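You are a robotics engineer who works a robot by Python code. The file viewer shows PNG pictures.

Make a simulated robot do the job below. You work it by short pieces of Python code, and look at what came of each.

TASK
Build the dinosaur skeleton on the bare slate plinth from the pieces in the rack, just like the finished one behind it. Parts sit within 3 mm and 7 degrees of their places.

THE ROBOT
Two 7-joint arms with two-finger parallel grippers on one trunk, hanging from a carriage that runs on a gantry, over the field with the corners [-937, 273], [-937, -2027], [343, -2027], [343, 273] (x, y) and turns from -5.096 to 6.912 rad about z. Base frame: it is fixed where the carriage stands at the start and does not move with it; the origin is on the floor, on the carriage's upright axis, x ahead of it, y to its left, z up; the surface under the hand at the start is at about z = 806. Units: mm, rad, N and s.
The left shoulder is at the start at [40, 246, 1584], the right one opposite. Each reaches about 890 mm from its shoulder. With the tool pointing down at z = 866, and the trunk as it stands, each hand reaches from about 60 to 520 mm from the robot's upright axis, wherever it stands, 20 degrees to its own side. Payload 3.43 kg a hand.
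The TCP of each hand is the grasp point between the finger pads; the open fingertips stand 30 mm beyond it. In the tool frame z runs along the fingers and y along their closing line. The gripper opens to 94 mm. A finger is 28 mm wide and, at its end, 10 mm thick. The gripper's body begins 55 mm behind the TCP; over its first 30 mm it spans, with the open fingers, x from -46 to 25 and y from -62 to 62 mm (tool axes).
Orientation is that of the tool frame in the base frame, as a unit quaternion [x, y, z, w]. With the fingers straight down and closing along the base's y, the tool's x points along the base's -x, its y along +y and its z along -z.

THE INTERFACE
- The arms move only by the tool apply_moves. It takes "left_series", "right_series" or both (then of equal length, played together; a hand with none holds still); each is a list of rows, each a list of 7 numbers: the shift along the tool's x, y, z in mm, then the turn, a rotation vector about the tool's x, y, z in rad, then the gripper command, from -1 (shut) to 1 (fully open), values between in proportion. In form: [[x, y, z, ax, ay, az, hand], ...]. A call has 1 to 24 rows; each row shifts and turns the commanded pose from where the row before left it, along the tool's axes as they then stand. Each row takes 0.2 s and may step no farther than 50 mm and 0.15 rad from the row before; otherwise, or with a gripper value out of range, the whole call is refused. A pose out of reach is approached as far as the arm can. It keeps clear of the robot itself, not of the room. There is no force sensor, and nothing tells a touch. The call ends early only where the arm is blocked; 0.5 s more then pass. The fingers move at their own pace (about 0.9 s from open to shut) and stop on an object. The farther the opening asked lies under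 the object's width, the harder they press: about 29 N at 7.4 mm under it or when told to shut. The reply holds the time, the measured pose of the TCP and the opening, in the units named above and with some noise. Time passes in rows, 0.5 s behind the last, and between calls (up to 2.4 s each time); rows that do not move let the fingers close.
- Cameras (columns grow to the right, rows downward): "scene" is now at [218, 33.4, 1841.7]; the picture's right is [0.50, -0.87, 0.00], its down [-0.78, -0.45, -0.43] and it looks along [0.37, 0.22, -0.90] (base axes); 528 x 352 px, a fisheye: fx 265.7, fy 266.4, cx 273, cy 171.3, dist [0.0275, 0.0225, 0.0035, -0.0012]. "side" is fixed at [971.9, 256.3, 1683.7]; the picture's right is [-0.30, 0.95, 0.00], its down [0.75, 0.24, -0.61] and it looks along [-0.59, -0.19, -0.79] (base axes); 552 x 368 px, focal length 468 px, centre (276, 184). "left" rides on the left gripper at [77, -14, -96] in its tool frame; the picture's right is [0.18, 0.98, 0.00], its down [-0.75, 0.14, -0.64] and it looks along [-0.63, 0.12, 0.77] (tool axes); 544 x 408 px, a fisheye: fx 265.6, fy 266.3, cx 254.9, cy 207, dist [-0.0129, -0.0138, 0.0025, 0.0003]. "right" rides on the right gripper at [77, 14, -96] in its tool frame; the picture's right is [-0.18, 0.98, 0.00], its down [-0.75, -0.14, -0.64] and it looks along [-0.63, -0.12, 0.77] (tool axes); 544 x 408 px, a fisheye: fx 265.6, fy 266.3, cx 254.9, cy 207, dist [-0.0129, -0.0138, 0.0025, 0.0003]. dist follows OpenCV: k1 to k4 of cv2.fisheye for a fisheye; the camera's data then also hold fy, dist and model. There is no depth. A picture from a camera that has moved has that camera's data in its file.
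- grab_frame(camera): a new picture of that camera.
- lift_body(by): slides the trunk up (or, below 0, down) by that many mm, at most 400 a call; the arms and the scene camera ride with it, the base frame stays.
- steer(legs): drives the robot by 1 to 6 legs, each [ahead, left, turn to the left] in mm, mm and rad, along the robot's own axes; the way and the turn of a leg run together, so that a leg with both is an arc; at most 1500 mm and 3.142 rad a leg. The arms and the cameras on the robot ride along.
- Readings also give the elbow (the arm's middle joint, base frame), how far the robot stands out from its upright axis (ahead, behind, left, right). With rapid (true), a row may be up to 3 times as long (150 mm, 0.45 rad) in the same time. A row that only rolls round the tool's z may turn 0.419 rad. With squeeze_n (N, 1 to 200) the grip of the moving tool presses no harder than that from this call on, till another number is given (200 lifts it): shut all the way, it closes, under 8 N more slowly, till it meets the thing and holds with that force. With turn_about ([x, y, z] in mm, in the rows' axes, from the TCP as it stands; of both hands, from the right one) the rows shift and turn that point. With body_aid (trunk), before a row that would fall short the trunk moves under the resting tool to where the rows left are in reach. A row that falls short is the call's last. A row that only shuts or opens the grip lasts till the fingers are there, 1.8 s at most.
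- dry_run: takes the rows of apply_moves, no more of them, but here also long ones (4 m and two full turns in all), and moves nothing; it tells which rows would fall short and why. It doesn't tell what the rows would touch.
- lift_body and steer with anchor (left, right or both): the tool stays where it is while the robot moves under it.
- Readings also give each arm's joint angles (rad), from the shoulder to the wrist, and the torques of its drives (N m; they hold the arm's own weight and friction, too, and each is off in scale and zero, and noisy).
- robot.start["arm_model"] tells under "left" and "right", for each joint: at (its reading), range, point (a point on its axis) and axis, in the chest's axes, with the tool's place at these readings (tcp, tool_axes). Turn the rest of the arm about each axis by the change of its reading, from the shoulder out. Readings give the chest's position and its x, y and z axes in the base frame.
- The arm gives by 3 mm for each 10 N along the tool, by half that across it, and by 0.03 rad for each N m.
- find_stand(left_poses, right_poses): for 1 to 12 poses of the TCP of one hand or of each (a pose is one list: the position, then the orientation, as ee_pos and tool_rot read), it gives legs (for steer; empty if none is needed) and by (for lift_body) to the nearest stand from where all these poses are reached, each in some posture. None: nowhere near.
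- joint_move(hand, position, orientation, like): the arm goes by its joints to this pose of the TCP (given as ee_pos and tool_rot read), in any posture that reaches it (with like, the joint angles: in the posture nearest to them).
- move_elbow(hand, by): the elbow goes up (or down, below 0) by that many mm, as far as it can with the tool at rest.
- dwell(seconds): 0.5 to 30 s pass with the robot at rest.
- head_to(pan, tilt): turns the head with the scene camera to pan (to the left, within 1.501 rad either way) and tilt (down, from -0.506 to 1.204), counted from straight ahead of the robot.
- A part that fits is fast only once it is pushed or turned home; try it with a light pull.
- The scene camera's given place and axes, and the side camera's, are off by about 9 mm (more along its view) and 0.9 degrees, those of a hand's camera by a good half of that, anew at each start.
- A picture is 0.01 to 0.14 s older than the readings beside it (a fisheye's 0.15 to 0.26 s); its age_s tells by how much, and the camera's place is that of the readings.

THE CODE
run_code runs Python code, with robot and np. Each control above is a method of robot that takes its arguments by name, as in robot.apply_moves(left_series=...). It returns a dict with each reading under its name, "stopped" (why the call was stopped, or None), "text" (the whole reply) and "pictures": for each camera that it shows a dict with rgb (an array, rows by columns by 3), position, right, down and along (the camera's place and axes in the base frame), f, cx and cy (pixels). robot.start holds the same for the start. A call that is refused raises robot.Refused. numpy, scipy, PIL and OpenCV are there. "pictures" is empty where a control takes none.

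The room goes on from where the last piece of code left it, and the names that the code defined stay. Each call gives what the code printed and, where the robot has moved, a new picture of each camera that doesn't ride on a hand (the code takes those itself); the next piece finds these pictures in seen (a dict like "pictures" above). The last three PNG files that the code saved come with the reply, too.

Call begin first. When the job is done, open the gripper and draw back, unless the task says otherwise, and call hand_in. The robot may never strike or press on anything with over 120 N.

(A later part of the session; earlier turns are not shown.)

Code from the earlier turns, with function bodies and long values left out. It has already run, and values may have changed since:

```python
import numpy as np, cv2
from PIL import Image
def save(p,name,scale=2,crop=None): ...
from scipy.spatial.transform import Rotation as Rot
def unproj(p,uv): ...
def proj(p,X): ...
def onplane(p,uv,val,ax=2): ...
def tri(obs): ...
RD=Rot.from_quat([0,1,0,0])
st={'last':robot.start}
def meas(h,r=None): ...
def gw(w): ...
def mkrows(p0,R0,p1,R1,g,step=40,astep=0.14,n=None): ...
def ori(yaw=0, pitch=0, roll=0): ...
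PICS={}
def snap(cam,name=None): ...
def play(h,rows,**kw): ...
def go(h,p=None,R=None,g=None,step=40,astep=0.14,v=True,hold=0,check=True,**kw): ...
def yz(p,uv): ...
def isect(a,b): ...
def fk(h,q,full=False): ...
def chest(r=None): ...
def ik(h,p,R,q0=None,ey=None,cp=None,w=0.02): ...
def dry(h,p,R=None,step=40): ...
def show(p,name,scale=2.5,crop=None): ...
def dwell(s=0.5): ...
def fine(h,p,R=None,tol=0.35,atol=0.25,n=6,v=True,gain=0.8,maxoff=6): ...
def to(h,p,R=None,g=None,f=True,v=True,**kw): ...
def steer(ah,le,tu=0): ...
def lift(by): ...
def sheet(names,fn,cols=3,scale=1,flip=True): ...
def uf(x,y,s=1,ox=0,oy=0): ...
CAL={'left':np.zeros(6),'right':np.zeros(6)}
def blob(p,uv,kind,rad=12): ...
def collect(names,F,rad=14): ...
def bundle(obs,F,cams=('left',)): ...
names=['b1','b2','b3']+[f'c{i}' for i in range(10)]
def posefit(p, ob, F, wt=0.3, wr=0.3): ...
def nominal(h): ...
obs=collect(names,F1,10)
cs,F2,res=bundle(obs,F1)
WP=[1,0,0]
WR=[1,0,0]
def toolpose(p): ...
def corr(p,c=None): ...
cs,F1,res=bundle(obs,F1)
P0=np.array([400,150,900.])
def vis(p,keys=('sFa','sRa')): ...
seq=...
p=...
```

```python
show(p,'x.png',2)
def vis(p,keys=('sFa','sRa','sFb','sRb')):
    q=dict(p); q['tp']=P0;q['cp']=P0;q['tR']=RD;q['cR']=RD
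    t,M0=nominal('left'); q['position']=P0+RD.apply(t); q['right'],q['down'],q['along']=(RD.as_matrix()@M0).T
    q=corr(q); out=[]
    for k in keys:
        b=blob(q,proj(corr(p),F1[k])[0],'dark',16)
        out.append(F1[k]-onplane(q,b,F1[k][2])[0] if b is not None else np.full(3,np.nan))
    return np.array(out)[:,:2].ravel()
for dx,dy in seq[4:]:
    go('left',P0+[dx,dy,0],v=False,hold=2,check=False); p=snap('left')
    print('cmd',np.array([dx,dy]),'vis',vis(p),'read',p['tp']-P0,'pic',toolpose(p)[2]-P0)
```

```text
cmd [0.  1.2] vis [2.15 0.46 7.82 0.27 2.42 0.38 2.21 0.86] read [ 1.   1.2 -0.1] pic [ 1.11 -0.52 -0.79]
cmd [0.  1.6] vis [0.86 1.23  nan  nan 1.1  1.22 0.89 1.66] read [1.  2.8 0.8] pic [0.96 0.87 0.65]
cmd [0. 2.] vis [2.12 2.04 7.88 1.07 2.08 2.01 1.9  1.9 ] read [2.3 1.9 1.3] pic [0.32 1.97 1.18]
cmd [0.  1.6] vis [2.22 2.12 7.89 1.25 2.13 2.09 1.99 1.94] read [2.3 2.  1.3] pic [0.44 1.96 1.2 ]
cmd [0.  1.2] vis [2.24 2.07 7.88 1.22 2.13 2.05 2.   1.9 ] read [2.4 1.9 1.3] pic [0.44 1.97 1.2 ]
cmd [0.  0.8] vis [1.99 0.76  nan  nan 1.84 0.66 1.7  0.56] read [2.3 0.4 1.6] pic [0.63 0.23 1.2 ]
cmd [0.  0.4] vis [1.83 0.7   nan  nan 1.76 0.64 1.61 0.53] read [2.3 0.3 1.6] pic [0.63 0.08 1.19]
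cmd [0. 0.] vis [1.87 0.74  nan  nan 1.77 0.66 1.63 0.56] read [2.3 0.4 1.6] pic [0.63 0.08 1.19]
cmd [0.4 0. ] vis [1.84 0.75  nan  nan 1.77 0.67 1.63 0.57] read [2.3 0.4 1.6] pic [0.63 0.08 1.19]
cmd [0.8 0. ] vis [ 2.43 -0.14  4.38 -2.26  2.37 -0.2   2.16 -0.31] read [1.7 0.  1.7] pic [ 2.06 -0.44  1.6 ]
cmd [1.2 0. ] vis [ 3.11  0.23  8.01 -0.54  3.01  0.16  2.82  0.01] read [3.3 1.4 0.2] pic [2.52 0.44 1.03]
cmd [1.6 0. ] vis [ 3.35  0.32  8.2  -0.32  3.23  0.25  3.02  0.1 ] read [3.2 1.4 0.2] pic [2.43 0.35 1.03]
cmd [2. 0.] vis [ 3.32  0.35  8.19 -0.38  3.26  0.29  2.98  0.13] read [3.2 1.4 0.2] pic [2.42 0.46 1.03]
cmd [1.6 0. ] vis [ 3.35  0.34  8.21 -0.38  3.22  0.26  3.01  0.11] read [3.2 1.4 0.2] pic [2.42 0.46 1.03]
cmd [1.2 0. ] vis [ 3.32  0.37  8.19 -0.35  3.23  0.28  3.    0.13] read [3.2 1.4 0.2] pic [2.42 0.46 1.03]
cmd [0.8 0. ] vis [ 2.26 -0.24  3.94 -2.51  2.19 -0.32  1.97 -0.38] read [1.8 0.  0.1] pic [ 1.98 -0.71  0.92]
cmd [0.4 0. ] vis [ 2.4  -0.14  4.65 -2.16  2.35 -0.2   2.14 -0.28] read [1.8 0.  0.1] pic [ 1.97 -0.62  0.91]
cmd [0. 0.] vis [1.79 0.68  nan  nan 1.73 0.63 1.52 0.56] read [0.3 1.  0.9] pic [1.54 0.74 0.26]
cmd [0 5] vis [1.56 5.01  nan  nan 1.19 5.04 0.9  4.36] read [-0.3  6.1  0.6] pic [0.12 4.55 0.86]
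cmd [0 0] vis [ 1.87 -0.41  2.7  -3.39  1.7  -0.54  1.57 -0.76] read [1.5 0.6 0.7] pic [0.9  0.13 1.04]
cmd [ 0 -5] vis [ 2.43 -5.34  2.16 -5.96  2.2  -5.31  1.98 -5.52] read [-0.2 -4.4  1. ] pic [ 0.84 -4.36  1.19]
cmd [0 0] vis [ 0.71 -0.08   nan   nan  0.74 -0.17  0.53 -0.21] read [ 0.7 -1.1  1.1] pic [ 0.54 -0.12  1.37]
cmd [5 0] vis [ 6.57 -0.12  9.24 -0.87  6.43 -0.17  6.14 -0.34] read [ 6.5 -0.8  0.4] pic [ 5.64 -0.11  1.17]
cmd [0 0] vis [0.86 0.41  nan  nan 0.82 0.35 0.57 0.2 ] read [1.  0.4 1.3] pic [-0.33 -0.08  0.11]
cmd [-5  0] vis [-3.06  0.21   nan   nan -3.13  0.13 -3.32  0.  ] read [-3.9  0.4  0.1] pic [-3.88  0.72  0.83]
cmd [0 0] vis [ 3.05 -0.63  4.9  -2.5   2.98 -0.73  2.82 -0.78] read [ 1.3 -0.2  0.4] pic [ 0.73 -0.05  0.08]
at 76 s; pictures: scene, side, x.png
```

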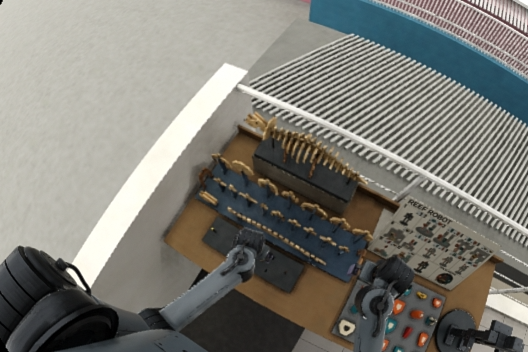

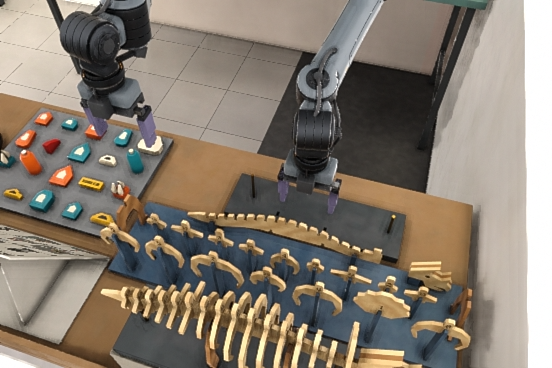

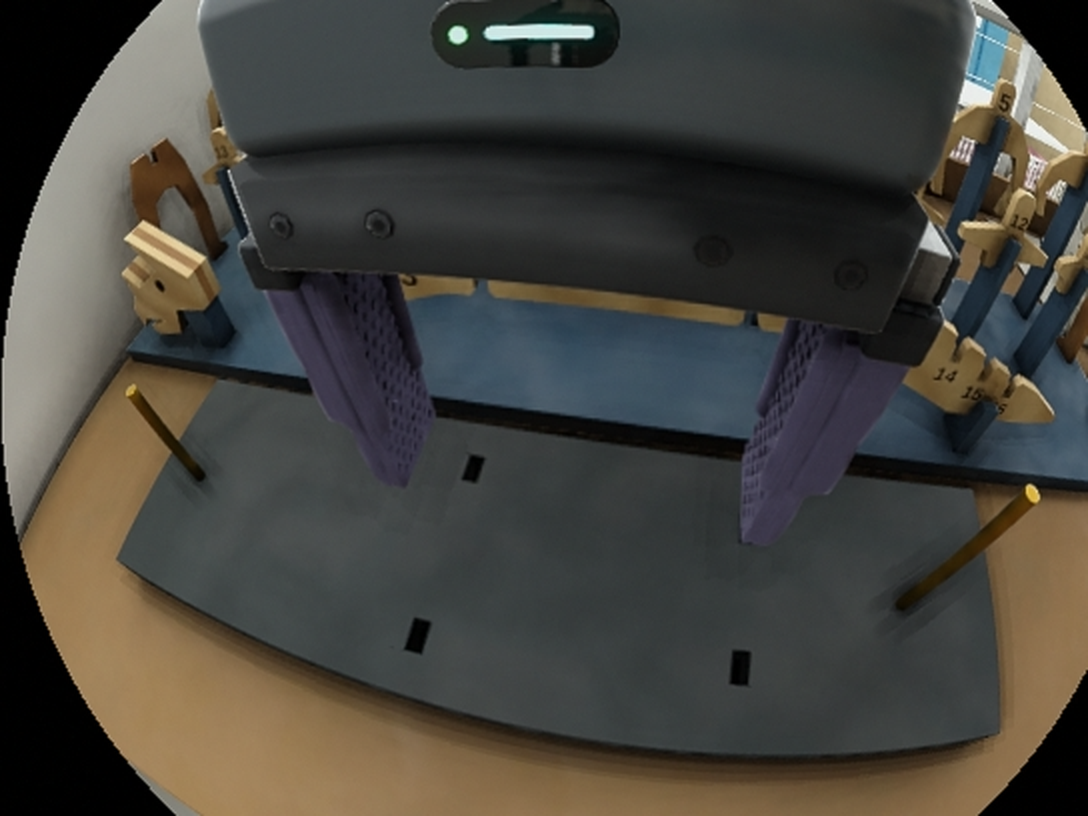

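```python
def to(h,p,R=None,g=None,v=True,hold=2,**kw):
    go(h,p,R,g,v=v,hold=hold,**kw)
to('left',[400,150,960],RD)
for i,y in enumerate([400,300,200,100,0]):
    try:
        to('left',[440,y,945],ori(0,40)); dwell(.5); snap('left',f'd{i}')
    except RuntimeError as e: print(i,e)
for i in (0,2,3): show(PICS[f'd{i}'],f'd{i}.png',2.5)
print(st['last']['text'])
```

```text
left at [402.5 150.2 959.5] err [ 2.5  0.2 -0.5] rot err deg [ 0.11 -0.23 -0.23] w 93.9 t 76.7
left at [443.5 399.5 945.7] err [ 3.5 -0.5  0.7] rot err deg [-0.11  0.12 -0.04] w 93.9 t 78.6
left at [440.1 303.  947.1] err [0.1 3.  2.1] rot err deg [0.   0.12 0.  ] w 93.9 t 80.2
left at [440.5 201.7 944.9] err [ 0.5  1.7 -0.1] rot err deg [0.07 0.12 0.15] w 93.9 t 81.8
left at [441.6  99.9 945.3] err [ 1.6 -0.1  0.3] rot err deg [-0.04  0.12  0.11] w 93.9 t 83.6
left at [441.1   3.2 948.3] err [1.1 3.2 3.3] rot err deg [-0.04  0.12  0.11] w 93.9 t 85.8
t: 86.3
left_ee_pos: [441.3, 3.4, 948.4]
left_tool_rot: [-0.001, 0.94, 0.0, 0.341]
left_width: 93.9
left_joint angles: [-0.326, -0.154, -0.642, 1.356, 0.665, -0.377, -0.024]
left_joint torques: [2.34, -7.82, -2.8, 7.9, -0.05, 0.64, -0.02]
left_elbow: [67.4, 176.1, 1261.5]
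right_ee_pos: [470.1, -198.9, 1062.5]
right_tool_rot: [0.0, 1.0, 0.0, 0.0]
right_width: 93.8
right_joint angles: [-0.155, 0.124, -0.332, 1.857, 0.583, -1.689, -0.234]
right_joint torques: [9.67, -1.38, 1.11, 11.2, 0.0, -0.09, 0.05]
right_elbow: [128.3, -281.8, 1243.9]
trunk travel left (down, up): [-737.0, 44.0]
robot x, y, heading: [109.2, 2.1, -0.002]
stands out: [407.0, 126.0, 312.0, 341.0]
chest position: [109.9, 0.6, 1585.1]
chest axes: [[1.0, 0.0, 0.0], [0.0, 1.0, 0.0], [0.0, 0.0, 1.0]]
head pan, tilt: [0.522, 1.124]
at 86 s; pictures: scene, side, d0.png, d2.png, d3.png
```

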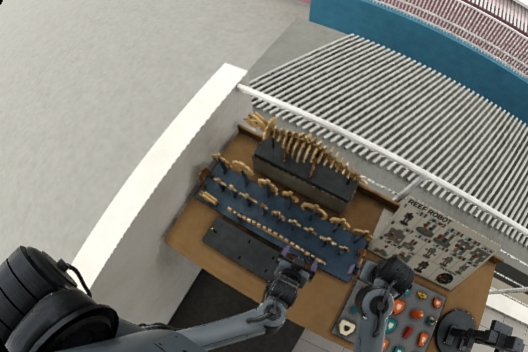

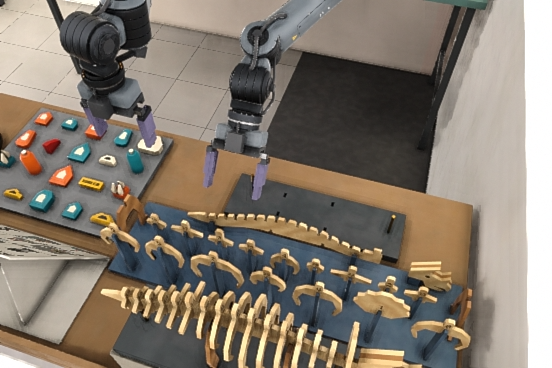

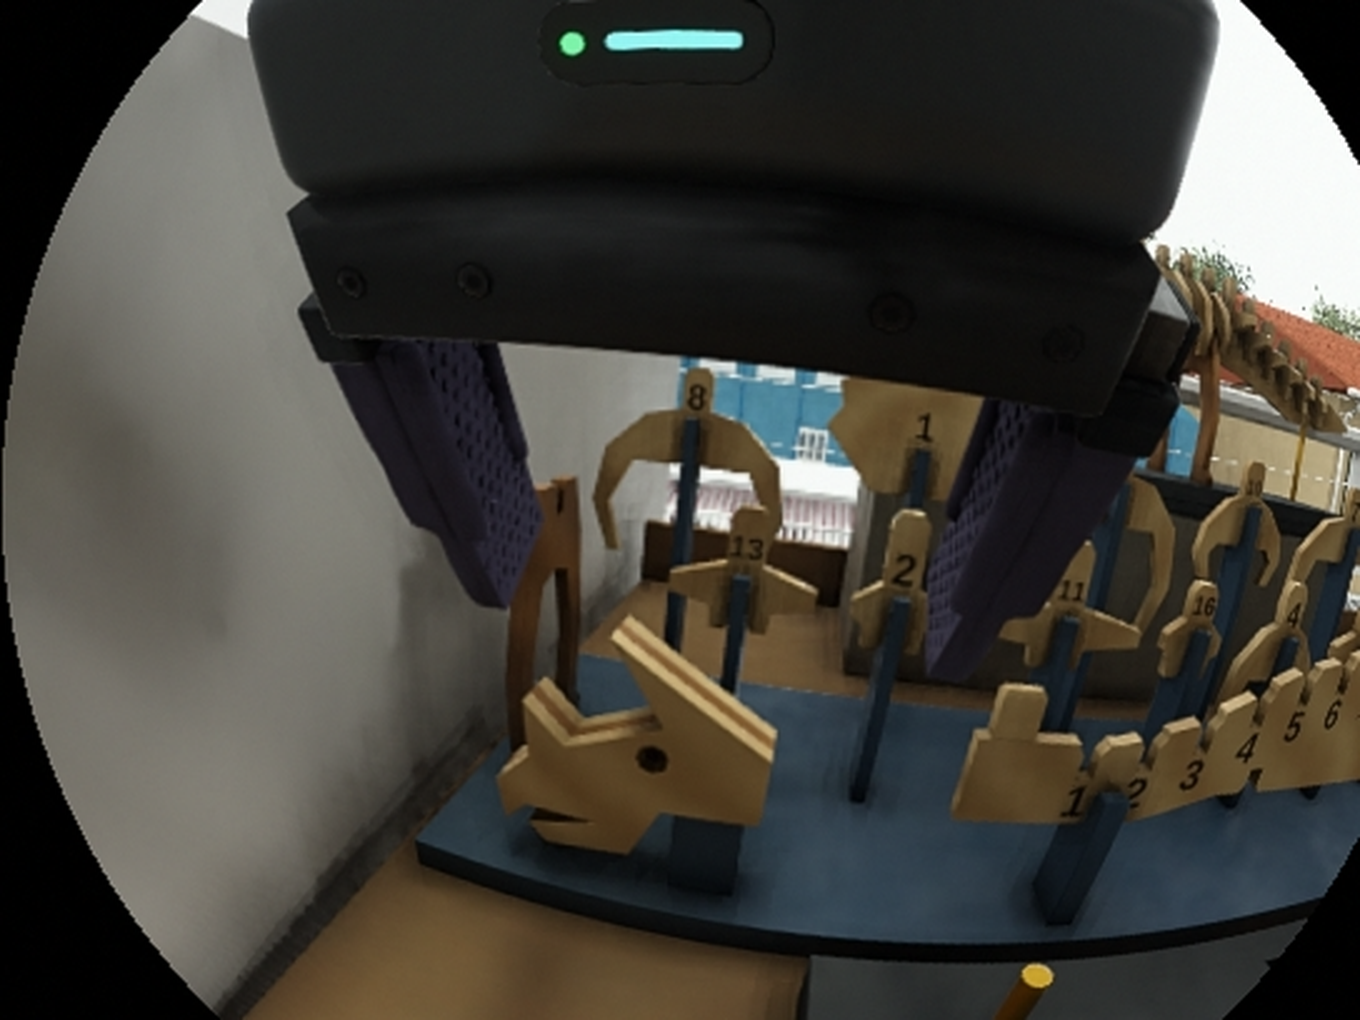

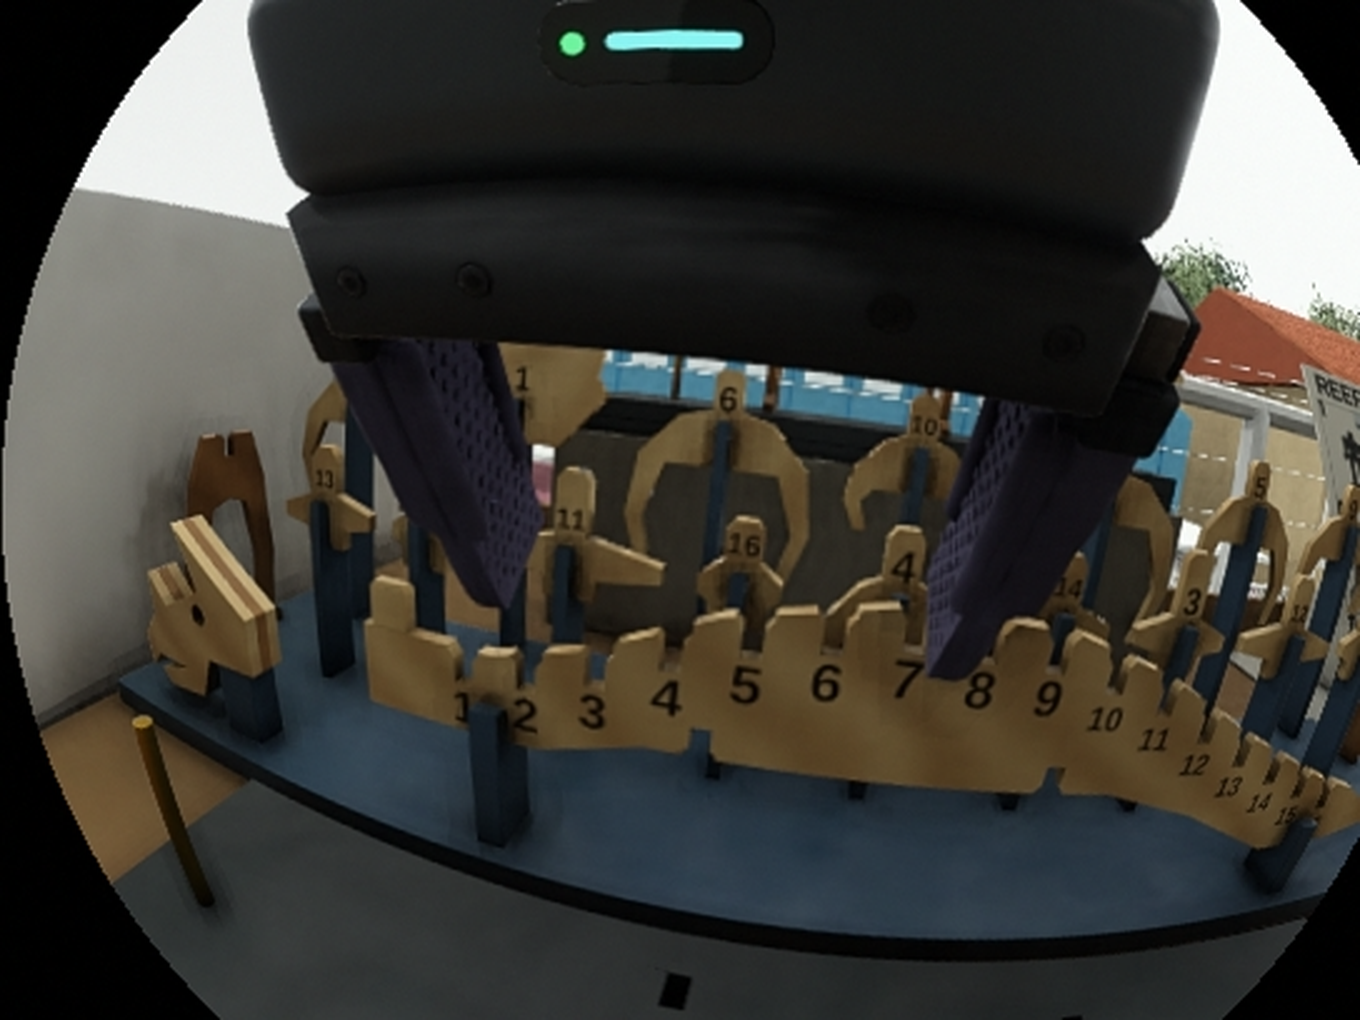

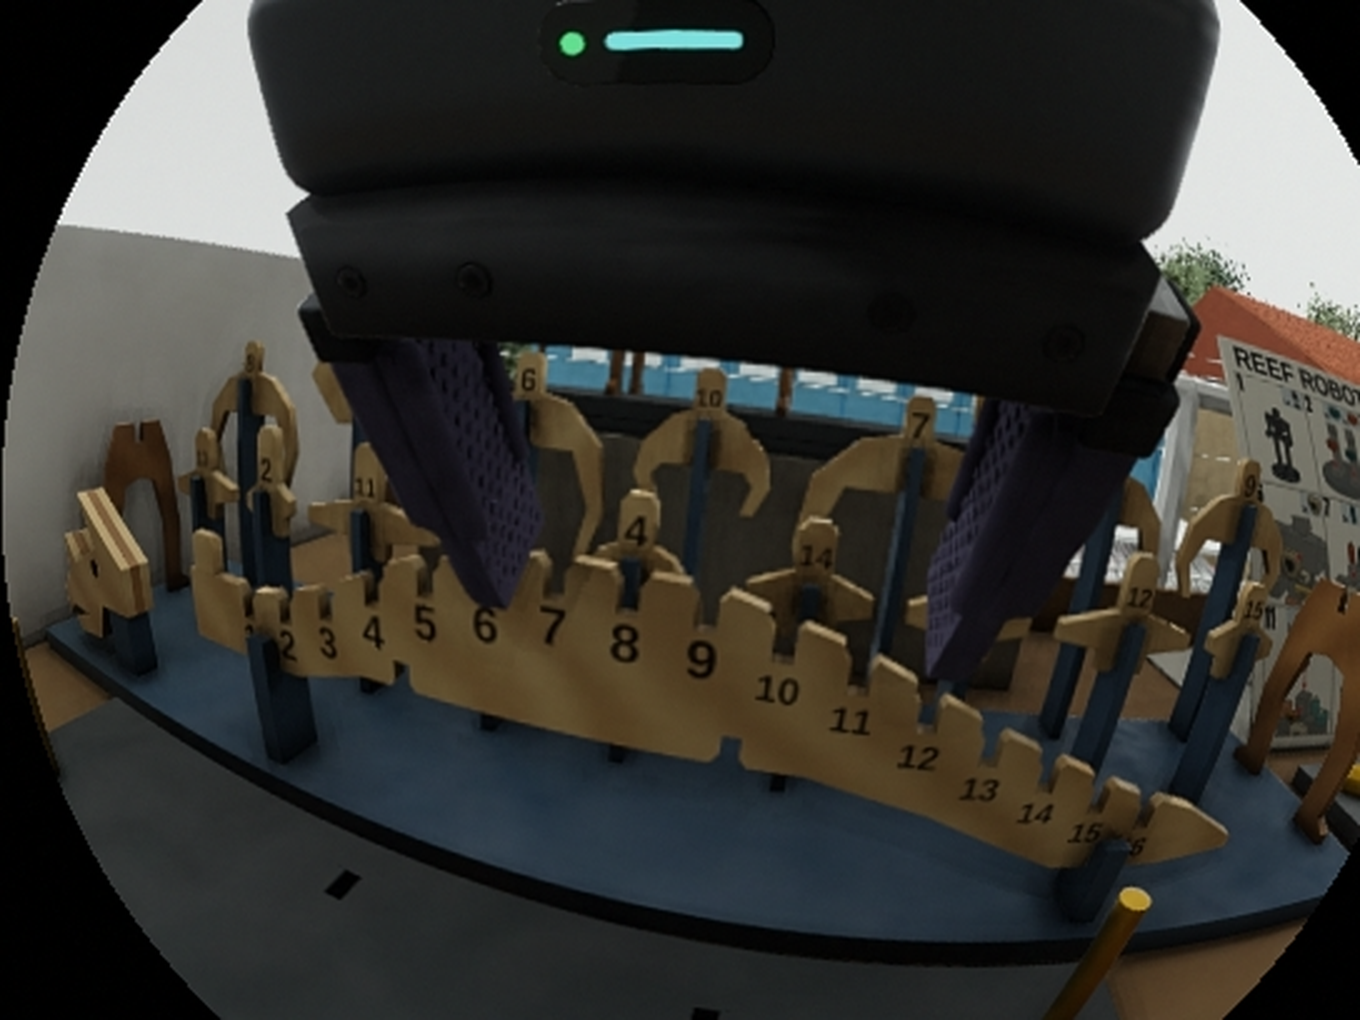

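```python
to('left',[440,60,1070],ori(0,45))
for i,y in enumerate([60,190,320]):
    try:
        to('left',[600,y,1090],ori(0,50)); dwell(.5); snap('left',f'e{i}')
    except RuntimeError as e: print(i,e)
for i in (0,1,2): show(PICS[f'e{i}'],f'e{i}.png',3,(0,110,544,408))
```

```text
left at [ 440.9   61.1 1071.1] err [0.9 1.1 1.1] rot err deg [-0.11  0.08 -0.04] w 93.9 t 87.5
left at [ 600.6   60.2 1091.3] err [0.6 0.2 1.3] rot err deg [0.   0.46 0.  ] w 93.9 t 89.1
left at [ 601.4  190.8 1090.3] err [1.4 0.8 0.3] rot err deg [0.   0.31 0.  ] w 93.9 t 90.9
left at [ 602.9  319.3 1091.3] err [ 2.9 -0.7  1.3] rot err deg [-0.1   0.31 -0.05] w 93.9 t 92.6
at 93 s; pictures: scene, side, e0.png, e1.png, e2.png
```

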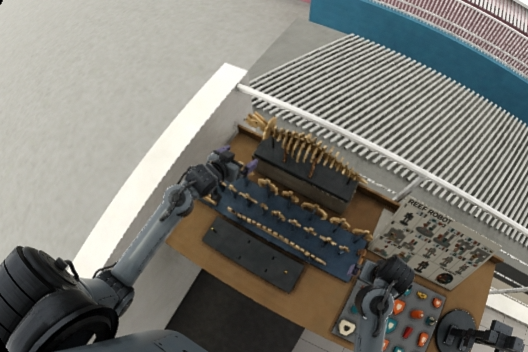

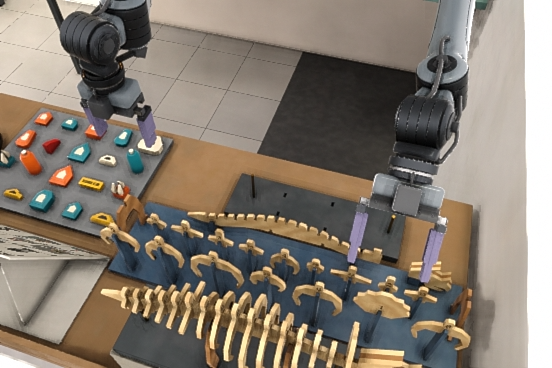

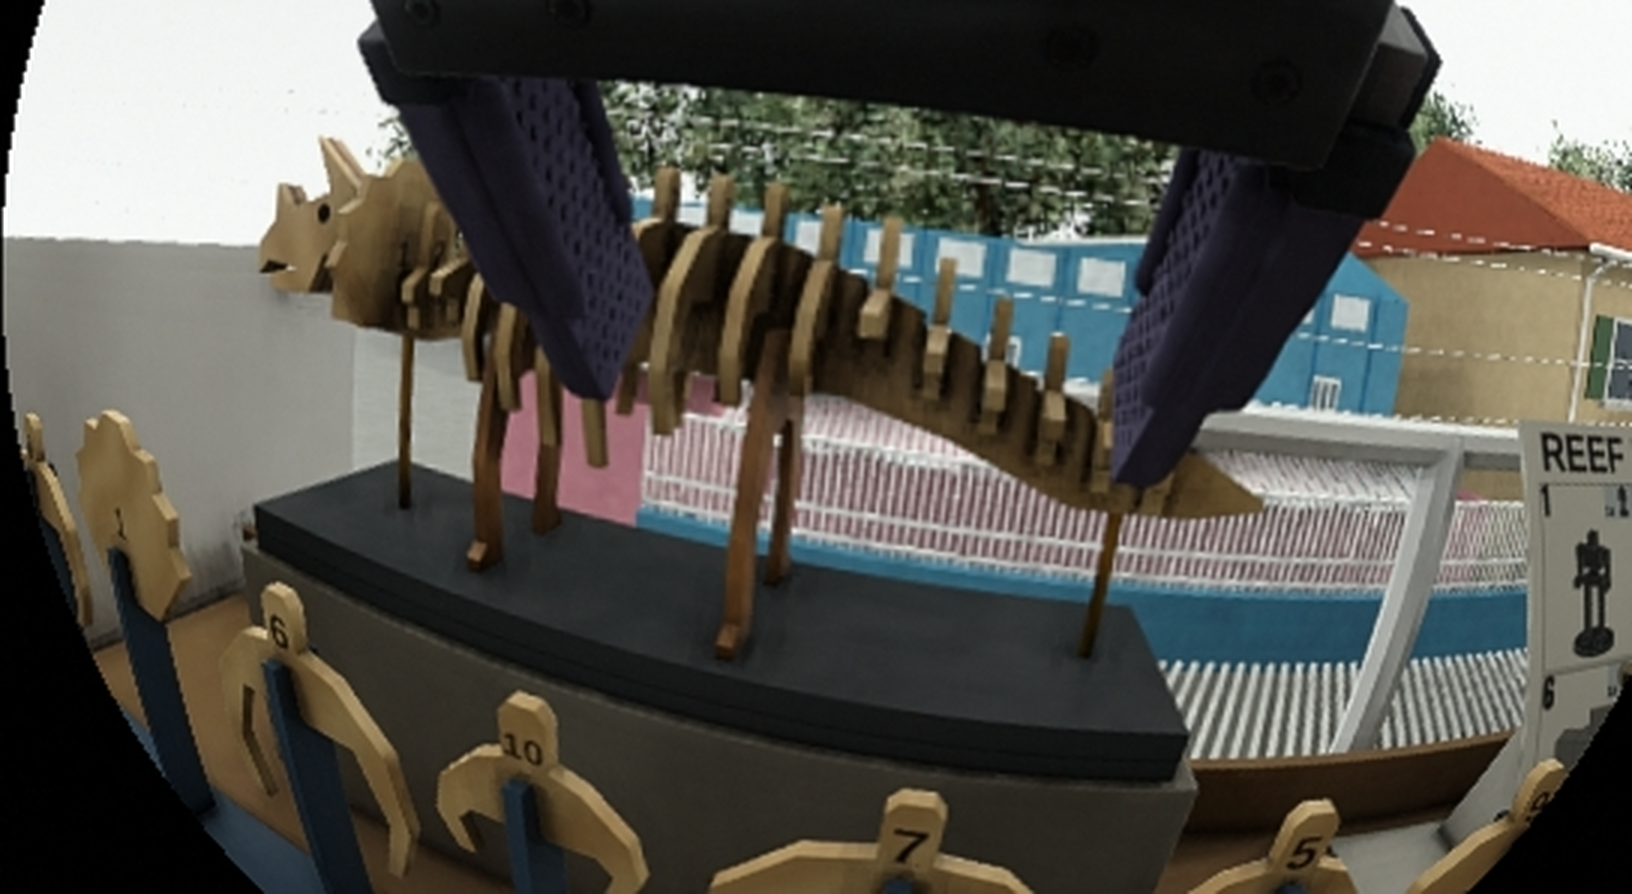

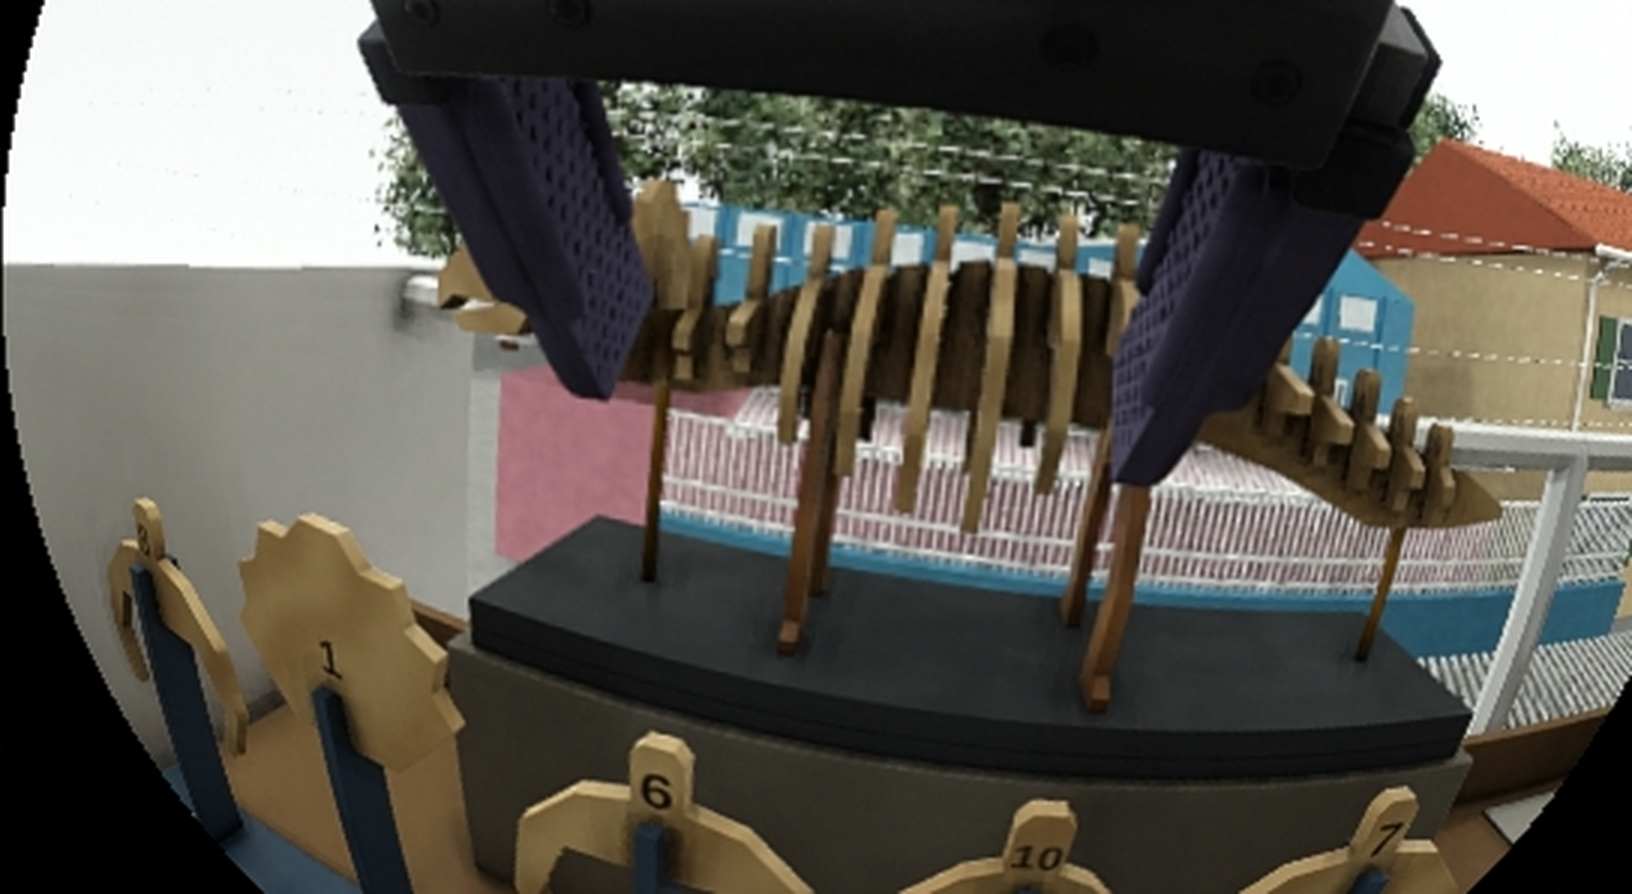

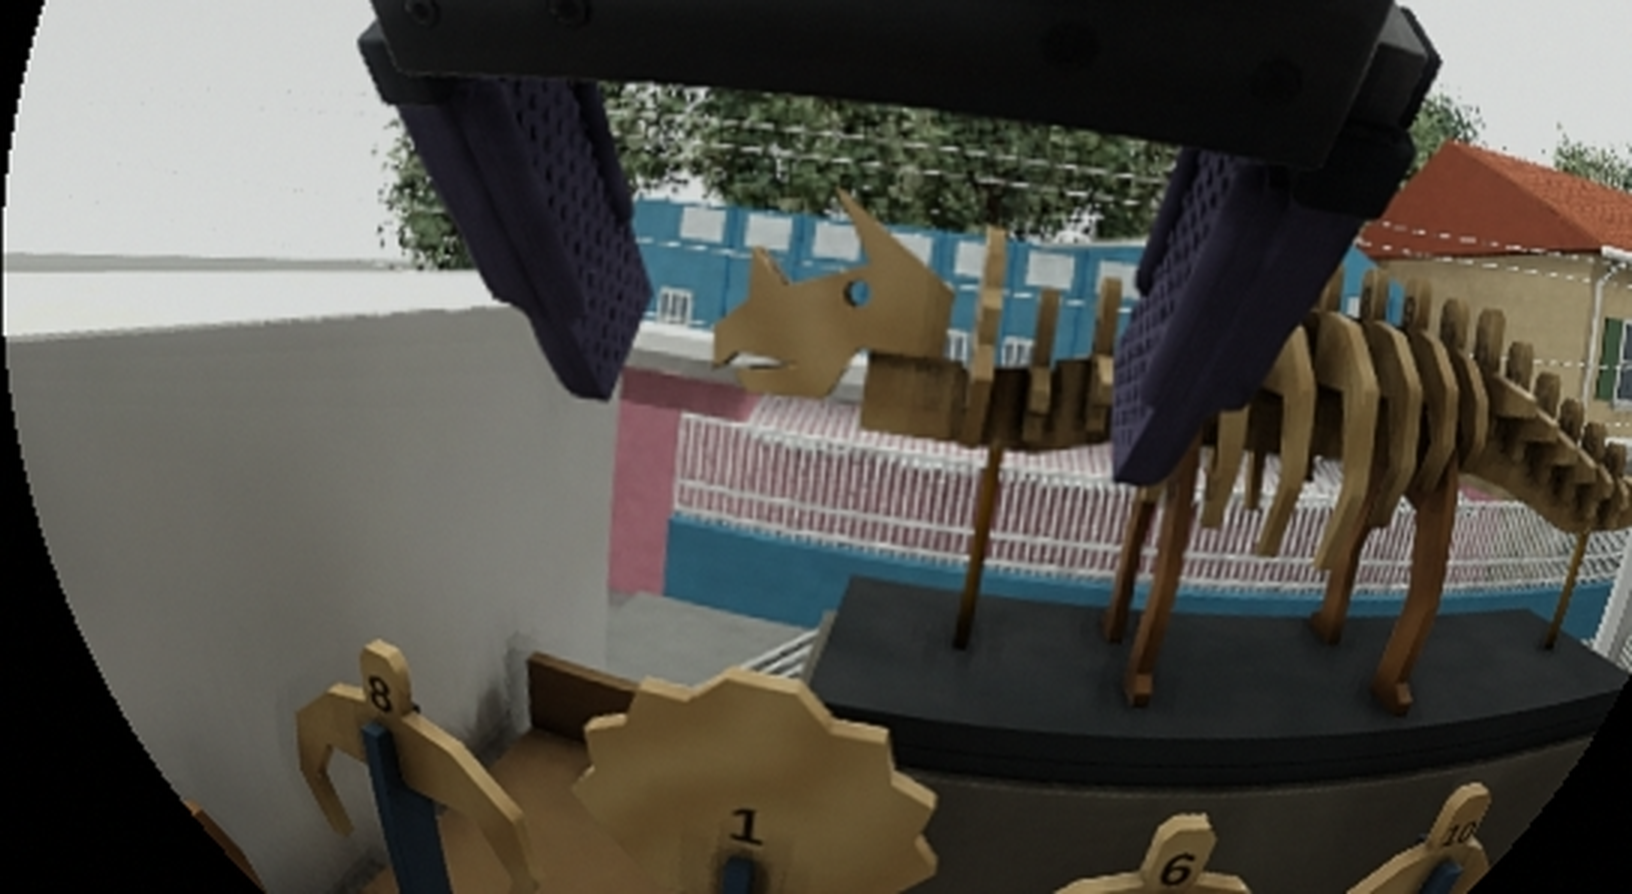

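```python
def T(*ob,s=2.5):
    return tri([(corr(PICS[n]),uf(x,y,s)) for n,x,y in ob])
print('sp5',T(('d2',745,685),('d3',425,625),('d0',1293,726)))
print('sp8',T(('d2',980,690),('d3',626,644)))
print('sp12',T(('d2',1194,765),('d3',918,756)))
print('sp3',T(('d2',593,713),('d3',328,643),('d0',1191,776)))
print('r13',T(('d2',325,479),('d3',202,458),('d0',747,548)))
print('r11',T(('d2',570,518),('d3',364,486),('d0',1072,589)))
print('r12',T(('d2',1299,611),('d3',1139,597)))
print('r6',T(('d2',728,400),('d3',528,380)))
print('r5',T(('d2',1260,487),('d3',1139,597)))
print('r10',T(('d2',924,425),('d3',709,398)))
print('eye',T(('d2',196,614),('d3',94,568),('d0',652,759)))
def rect(p,o,ex,ey,xr,yr,res=0.25):
    p=corr(p); xs=np.arange(xr[0],xr[1],res*np.sign(xr[1]-xr[0])); ys=np.arange(yr[0],yr[1],res*np.sign(yr[1]-yr[0]))
    X=np.array(o,float)+xs[None,:,None]*np.array(ex,float)+ys[:,None,None]*np.array(ey,float)
    uv=proj(p,X.reshape(-1,3)).reshape(len(ys),len(xs),2).astype(np.float32)
    return cv2.remap(p['rgb'],uv[...,0],uv[...,1],cv2.INTER_CUBIC),xs,ys
def grid(im,xs,ys,step=10,gain=1.0,lines=True):
    im=np.ascontiguousarray(np.clip(im.astype(float)*gain,0,255).astype(np.uint8)); ov=im.copy()
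    for v in range(int(np.ceil(min(xs)/step))*step,int(max(xs))+1,step):
        i=int(np.argmin(abs(xs-v))); cv2.line(ov,(i,0),(i,im.shape[0] if lines else 8),(0,255,255),1)
    for v in range(int(np.ceil(min(ys)/step))*step,int(max(ys))+1,step):
        i=int(np.argmin(abs(ys-v))); cv2.line(ov,(0,i),(im.shape[1] if lines else 8,i),(0,255,255),1)
    im=cv2.addWeighted(im,0.75,ov,0.25,0)
    sx=step if step/abs(xs[1]-xs[0])>=32 else 2*step
    for v in range(int(np.ceil(min(xs)/sx))*sx,int(max(xs))+1,sx):
        i=int(np.argmin(abs(xs-v))); cv2.putText(im,str(v),(i-12,12),0,0.4,(255,255,0),1)
    for v in range(int(np.ceil(min(ys)/step))*step,int(max(ys))+1,step):
        i=int(np.argmin(abs(ys-v))); cv2.putText(im,str(v),(2,i+4),0,0.4,(255,255,0),1)
    return im
def savei(im,fn): Image.fromarray(im).save(fn)
show(PICS['d4'],'d4.png',2.5); show(PICS['d1'],'d1.png',2.5)
```

```text
sp5 (array([484.24, 194.87, 888.03]), [0.2834028172145051, 0.5758275624403755, 0.30523332525415253])
sp8 (array([484.05, 128.31, 895.5 ]), [0.07033036520849704, 0.07043236945118234])
sp12 (array([483.68,  40.7 , 872.91]), [0.3151383538576146, 0.3618369871487908])
sp3 (array([484.24, 238.75, 870.17]), [0.3547999334965413, 0.35214481204871206, 0.18094732522344165])
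r13 (array([554.39, 401.65, 911.4 ]), [0.12707400924806128, 0.1086756512034671, 0.019103869694384396])
r11 (array([553.7 , 273.86, 911.76]), [0.22891626944477284, 0.08138816224922052, 0.17354869187394084])
r12 (array([554.47, -58.31, 910.9 ]), [0.30534331746262705, 0.35177525799764003])
r6 (array([623.7 , 226.17, 961.28]), [0.15499505121665855, 0.1446420045684073])
r5 (array([502.2 ,   0.63, 945.9 ]), [31.428924438119914, 39.376913009641605])
r10 (array([623.88, 133.82, 961.44]), [0.06300130500097571, 0.06256094944237135])
eye (array([477.84, 415.67, 864.51]), [0.37207120399122906, 0.2640972226263586, 0.17282667778582073])
at 93 s; pictures: d4.png, d1.png
```

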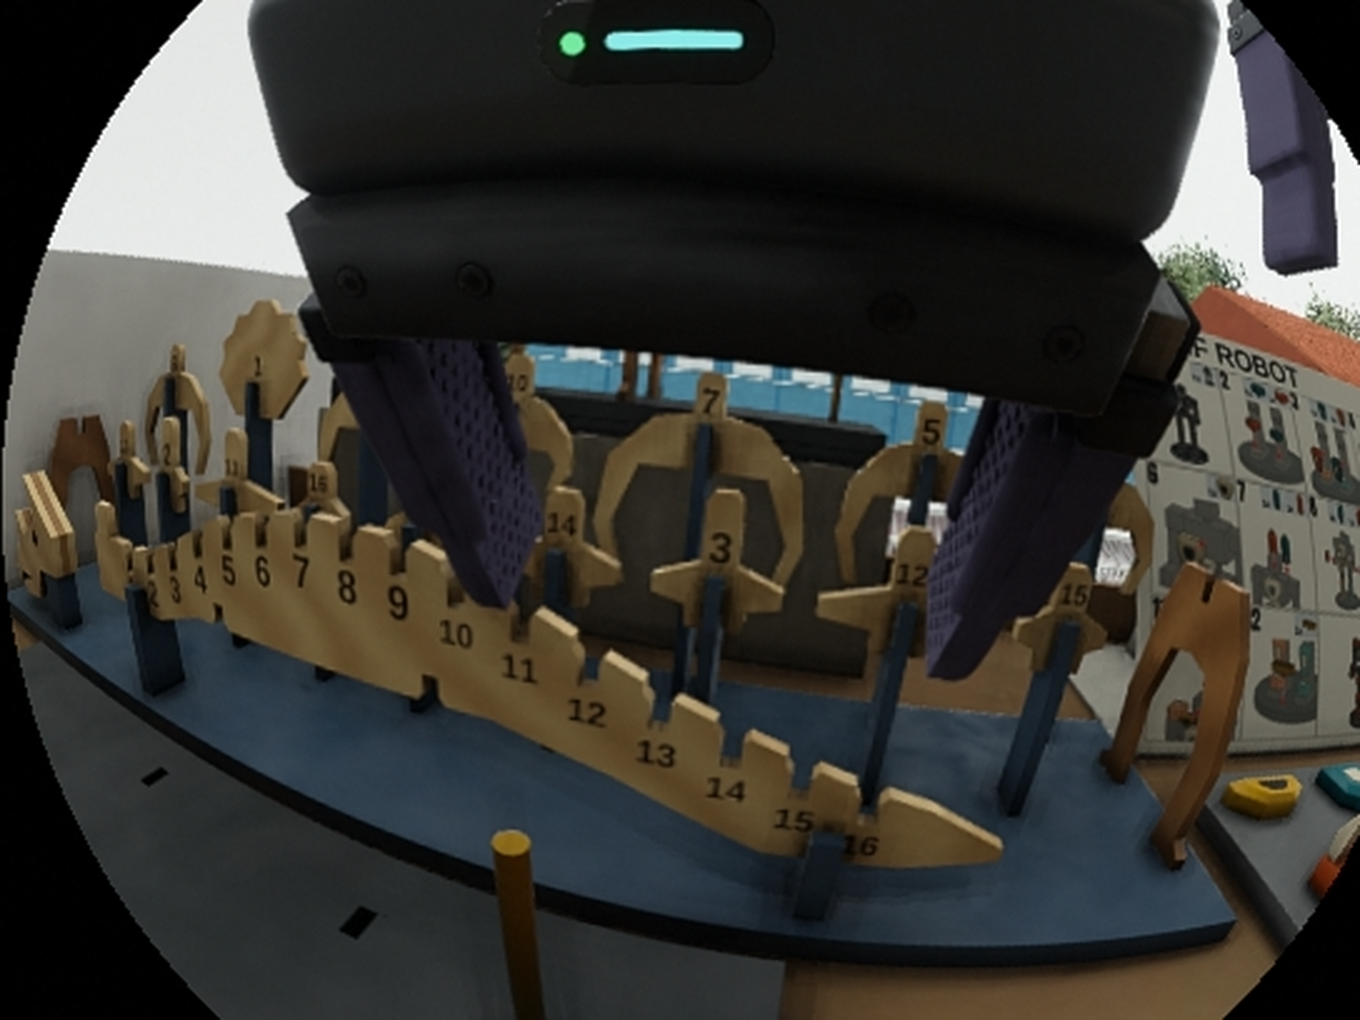

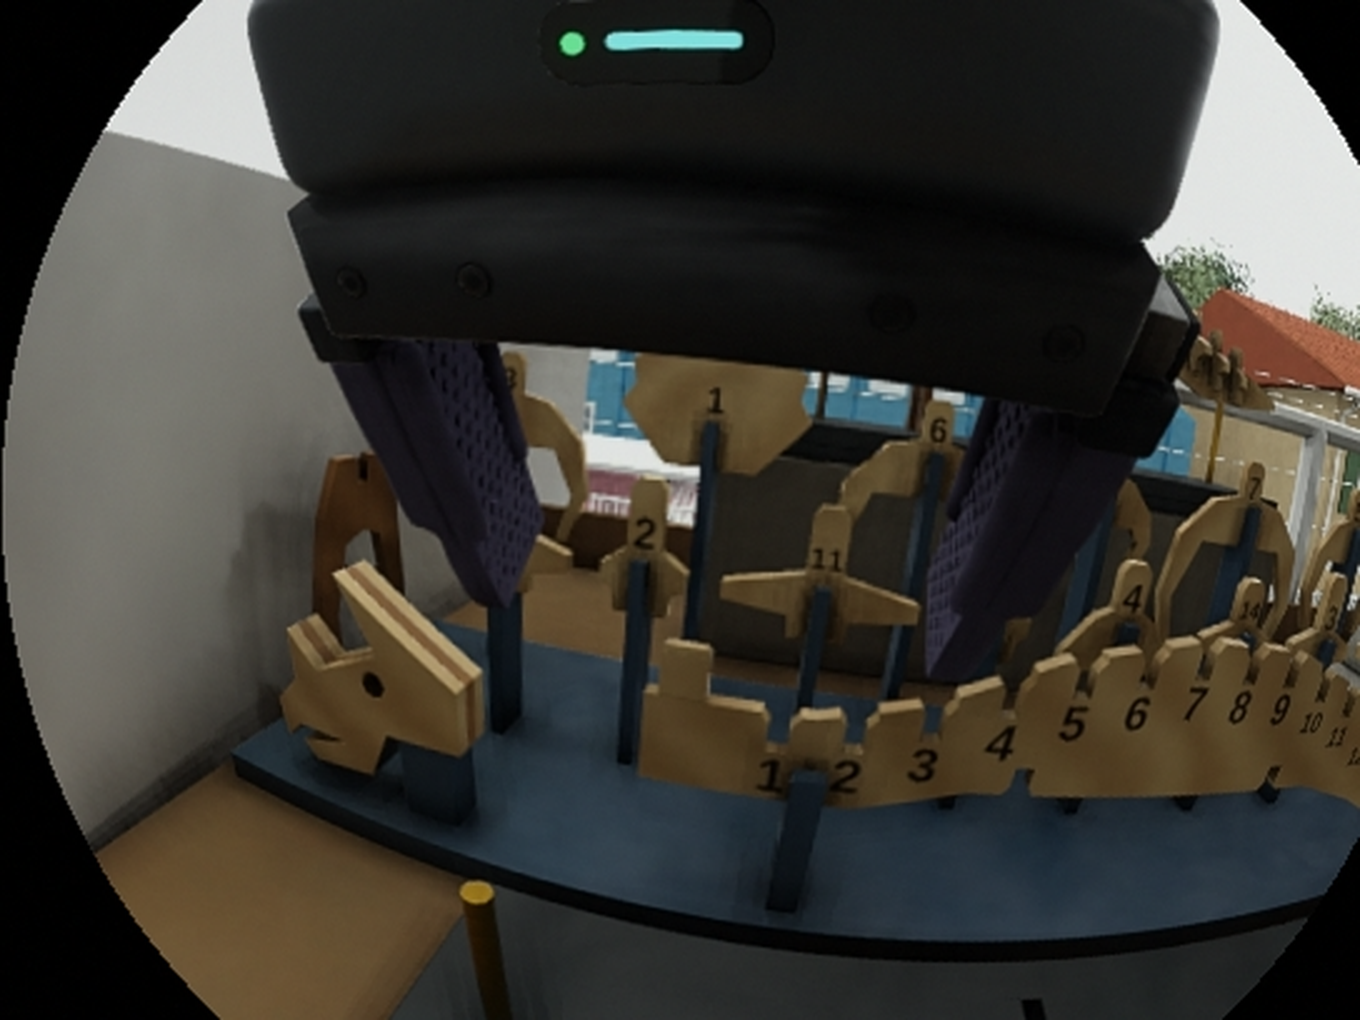

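```python
EX=np.array([1.,0,0]);EY=np.array([0,1.,0]);EZ=np.array([0,0,1.])
def rx(n,x,yr,zr,res=0.2,gain=1.5,step=10): 
    return grid(*rect(PICS[n],[x,0,0],EY,EZ,yr,zr,res),step=step,gain=gain)
savei(np.vstack([rx('d1',484.1,(470,170),(930,820)),rx('d2',484.1,(330,30),(930,820)),rx('d4',484.1,(170,-130),(930,820))]),'spine.png')
savei(np.vstack([rx('d0',554.1,(480,160),(945,865)),rx('d2',554.1,(330,10),(945,865)),rx('d3',554.1,(220,-100),(945,865)),rx('d4',554.1,(130,-190),(945,865))]),'front.png')
savei(np.vstack([rx('d0',623.9,(480,160),(1000,890)),rx('d2',623.9,(330,10),(1000,890)),rx('d4',623.9,(130,-190),(1000,890))]),'back.png')
```

```text
at 93 s; pictures: spine.png, front.png, back.png
```

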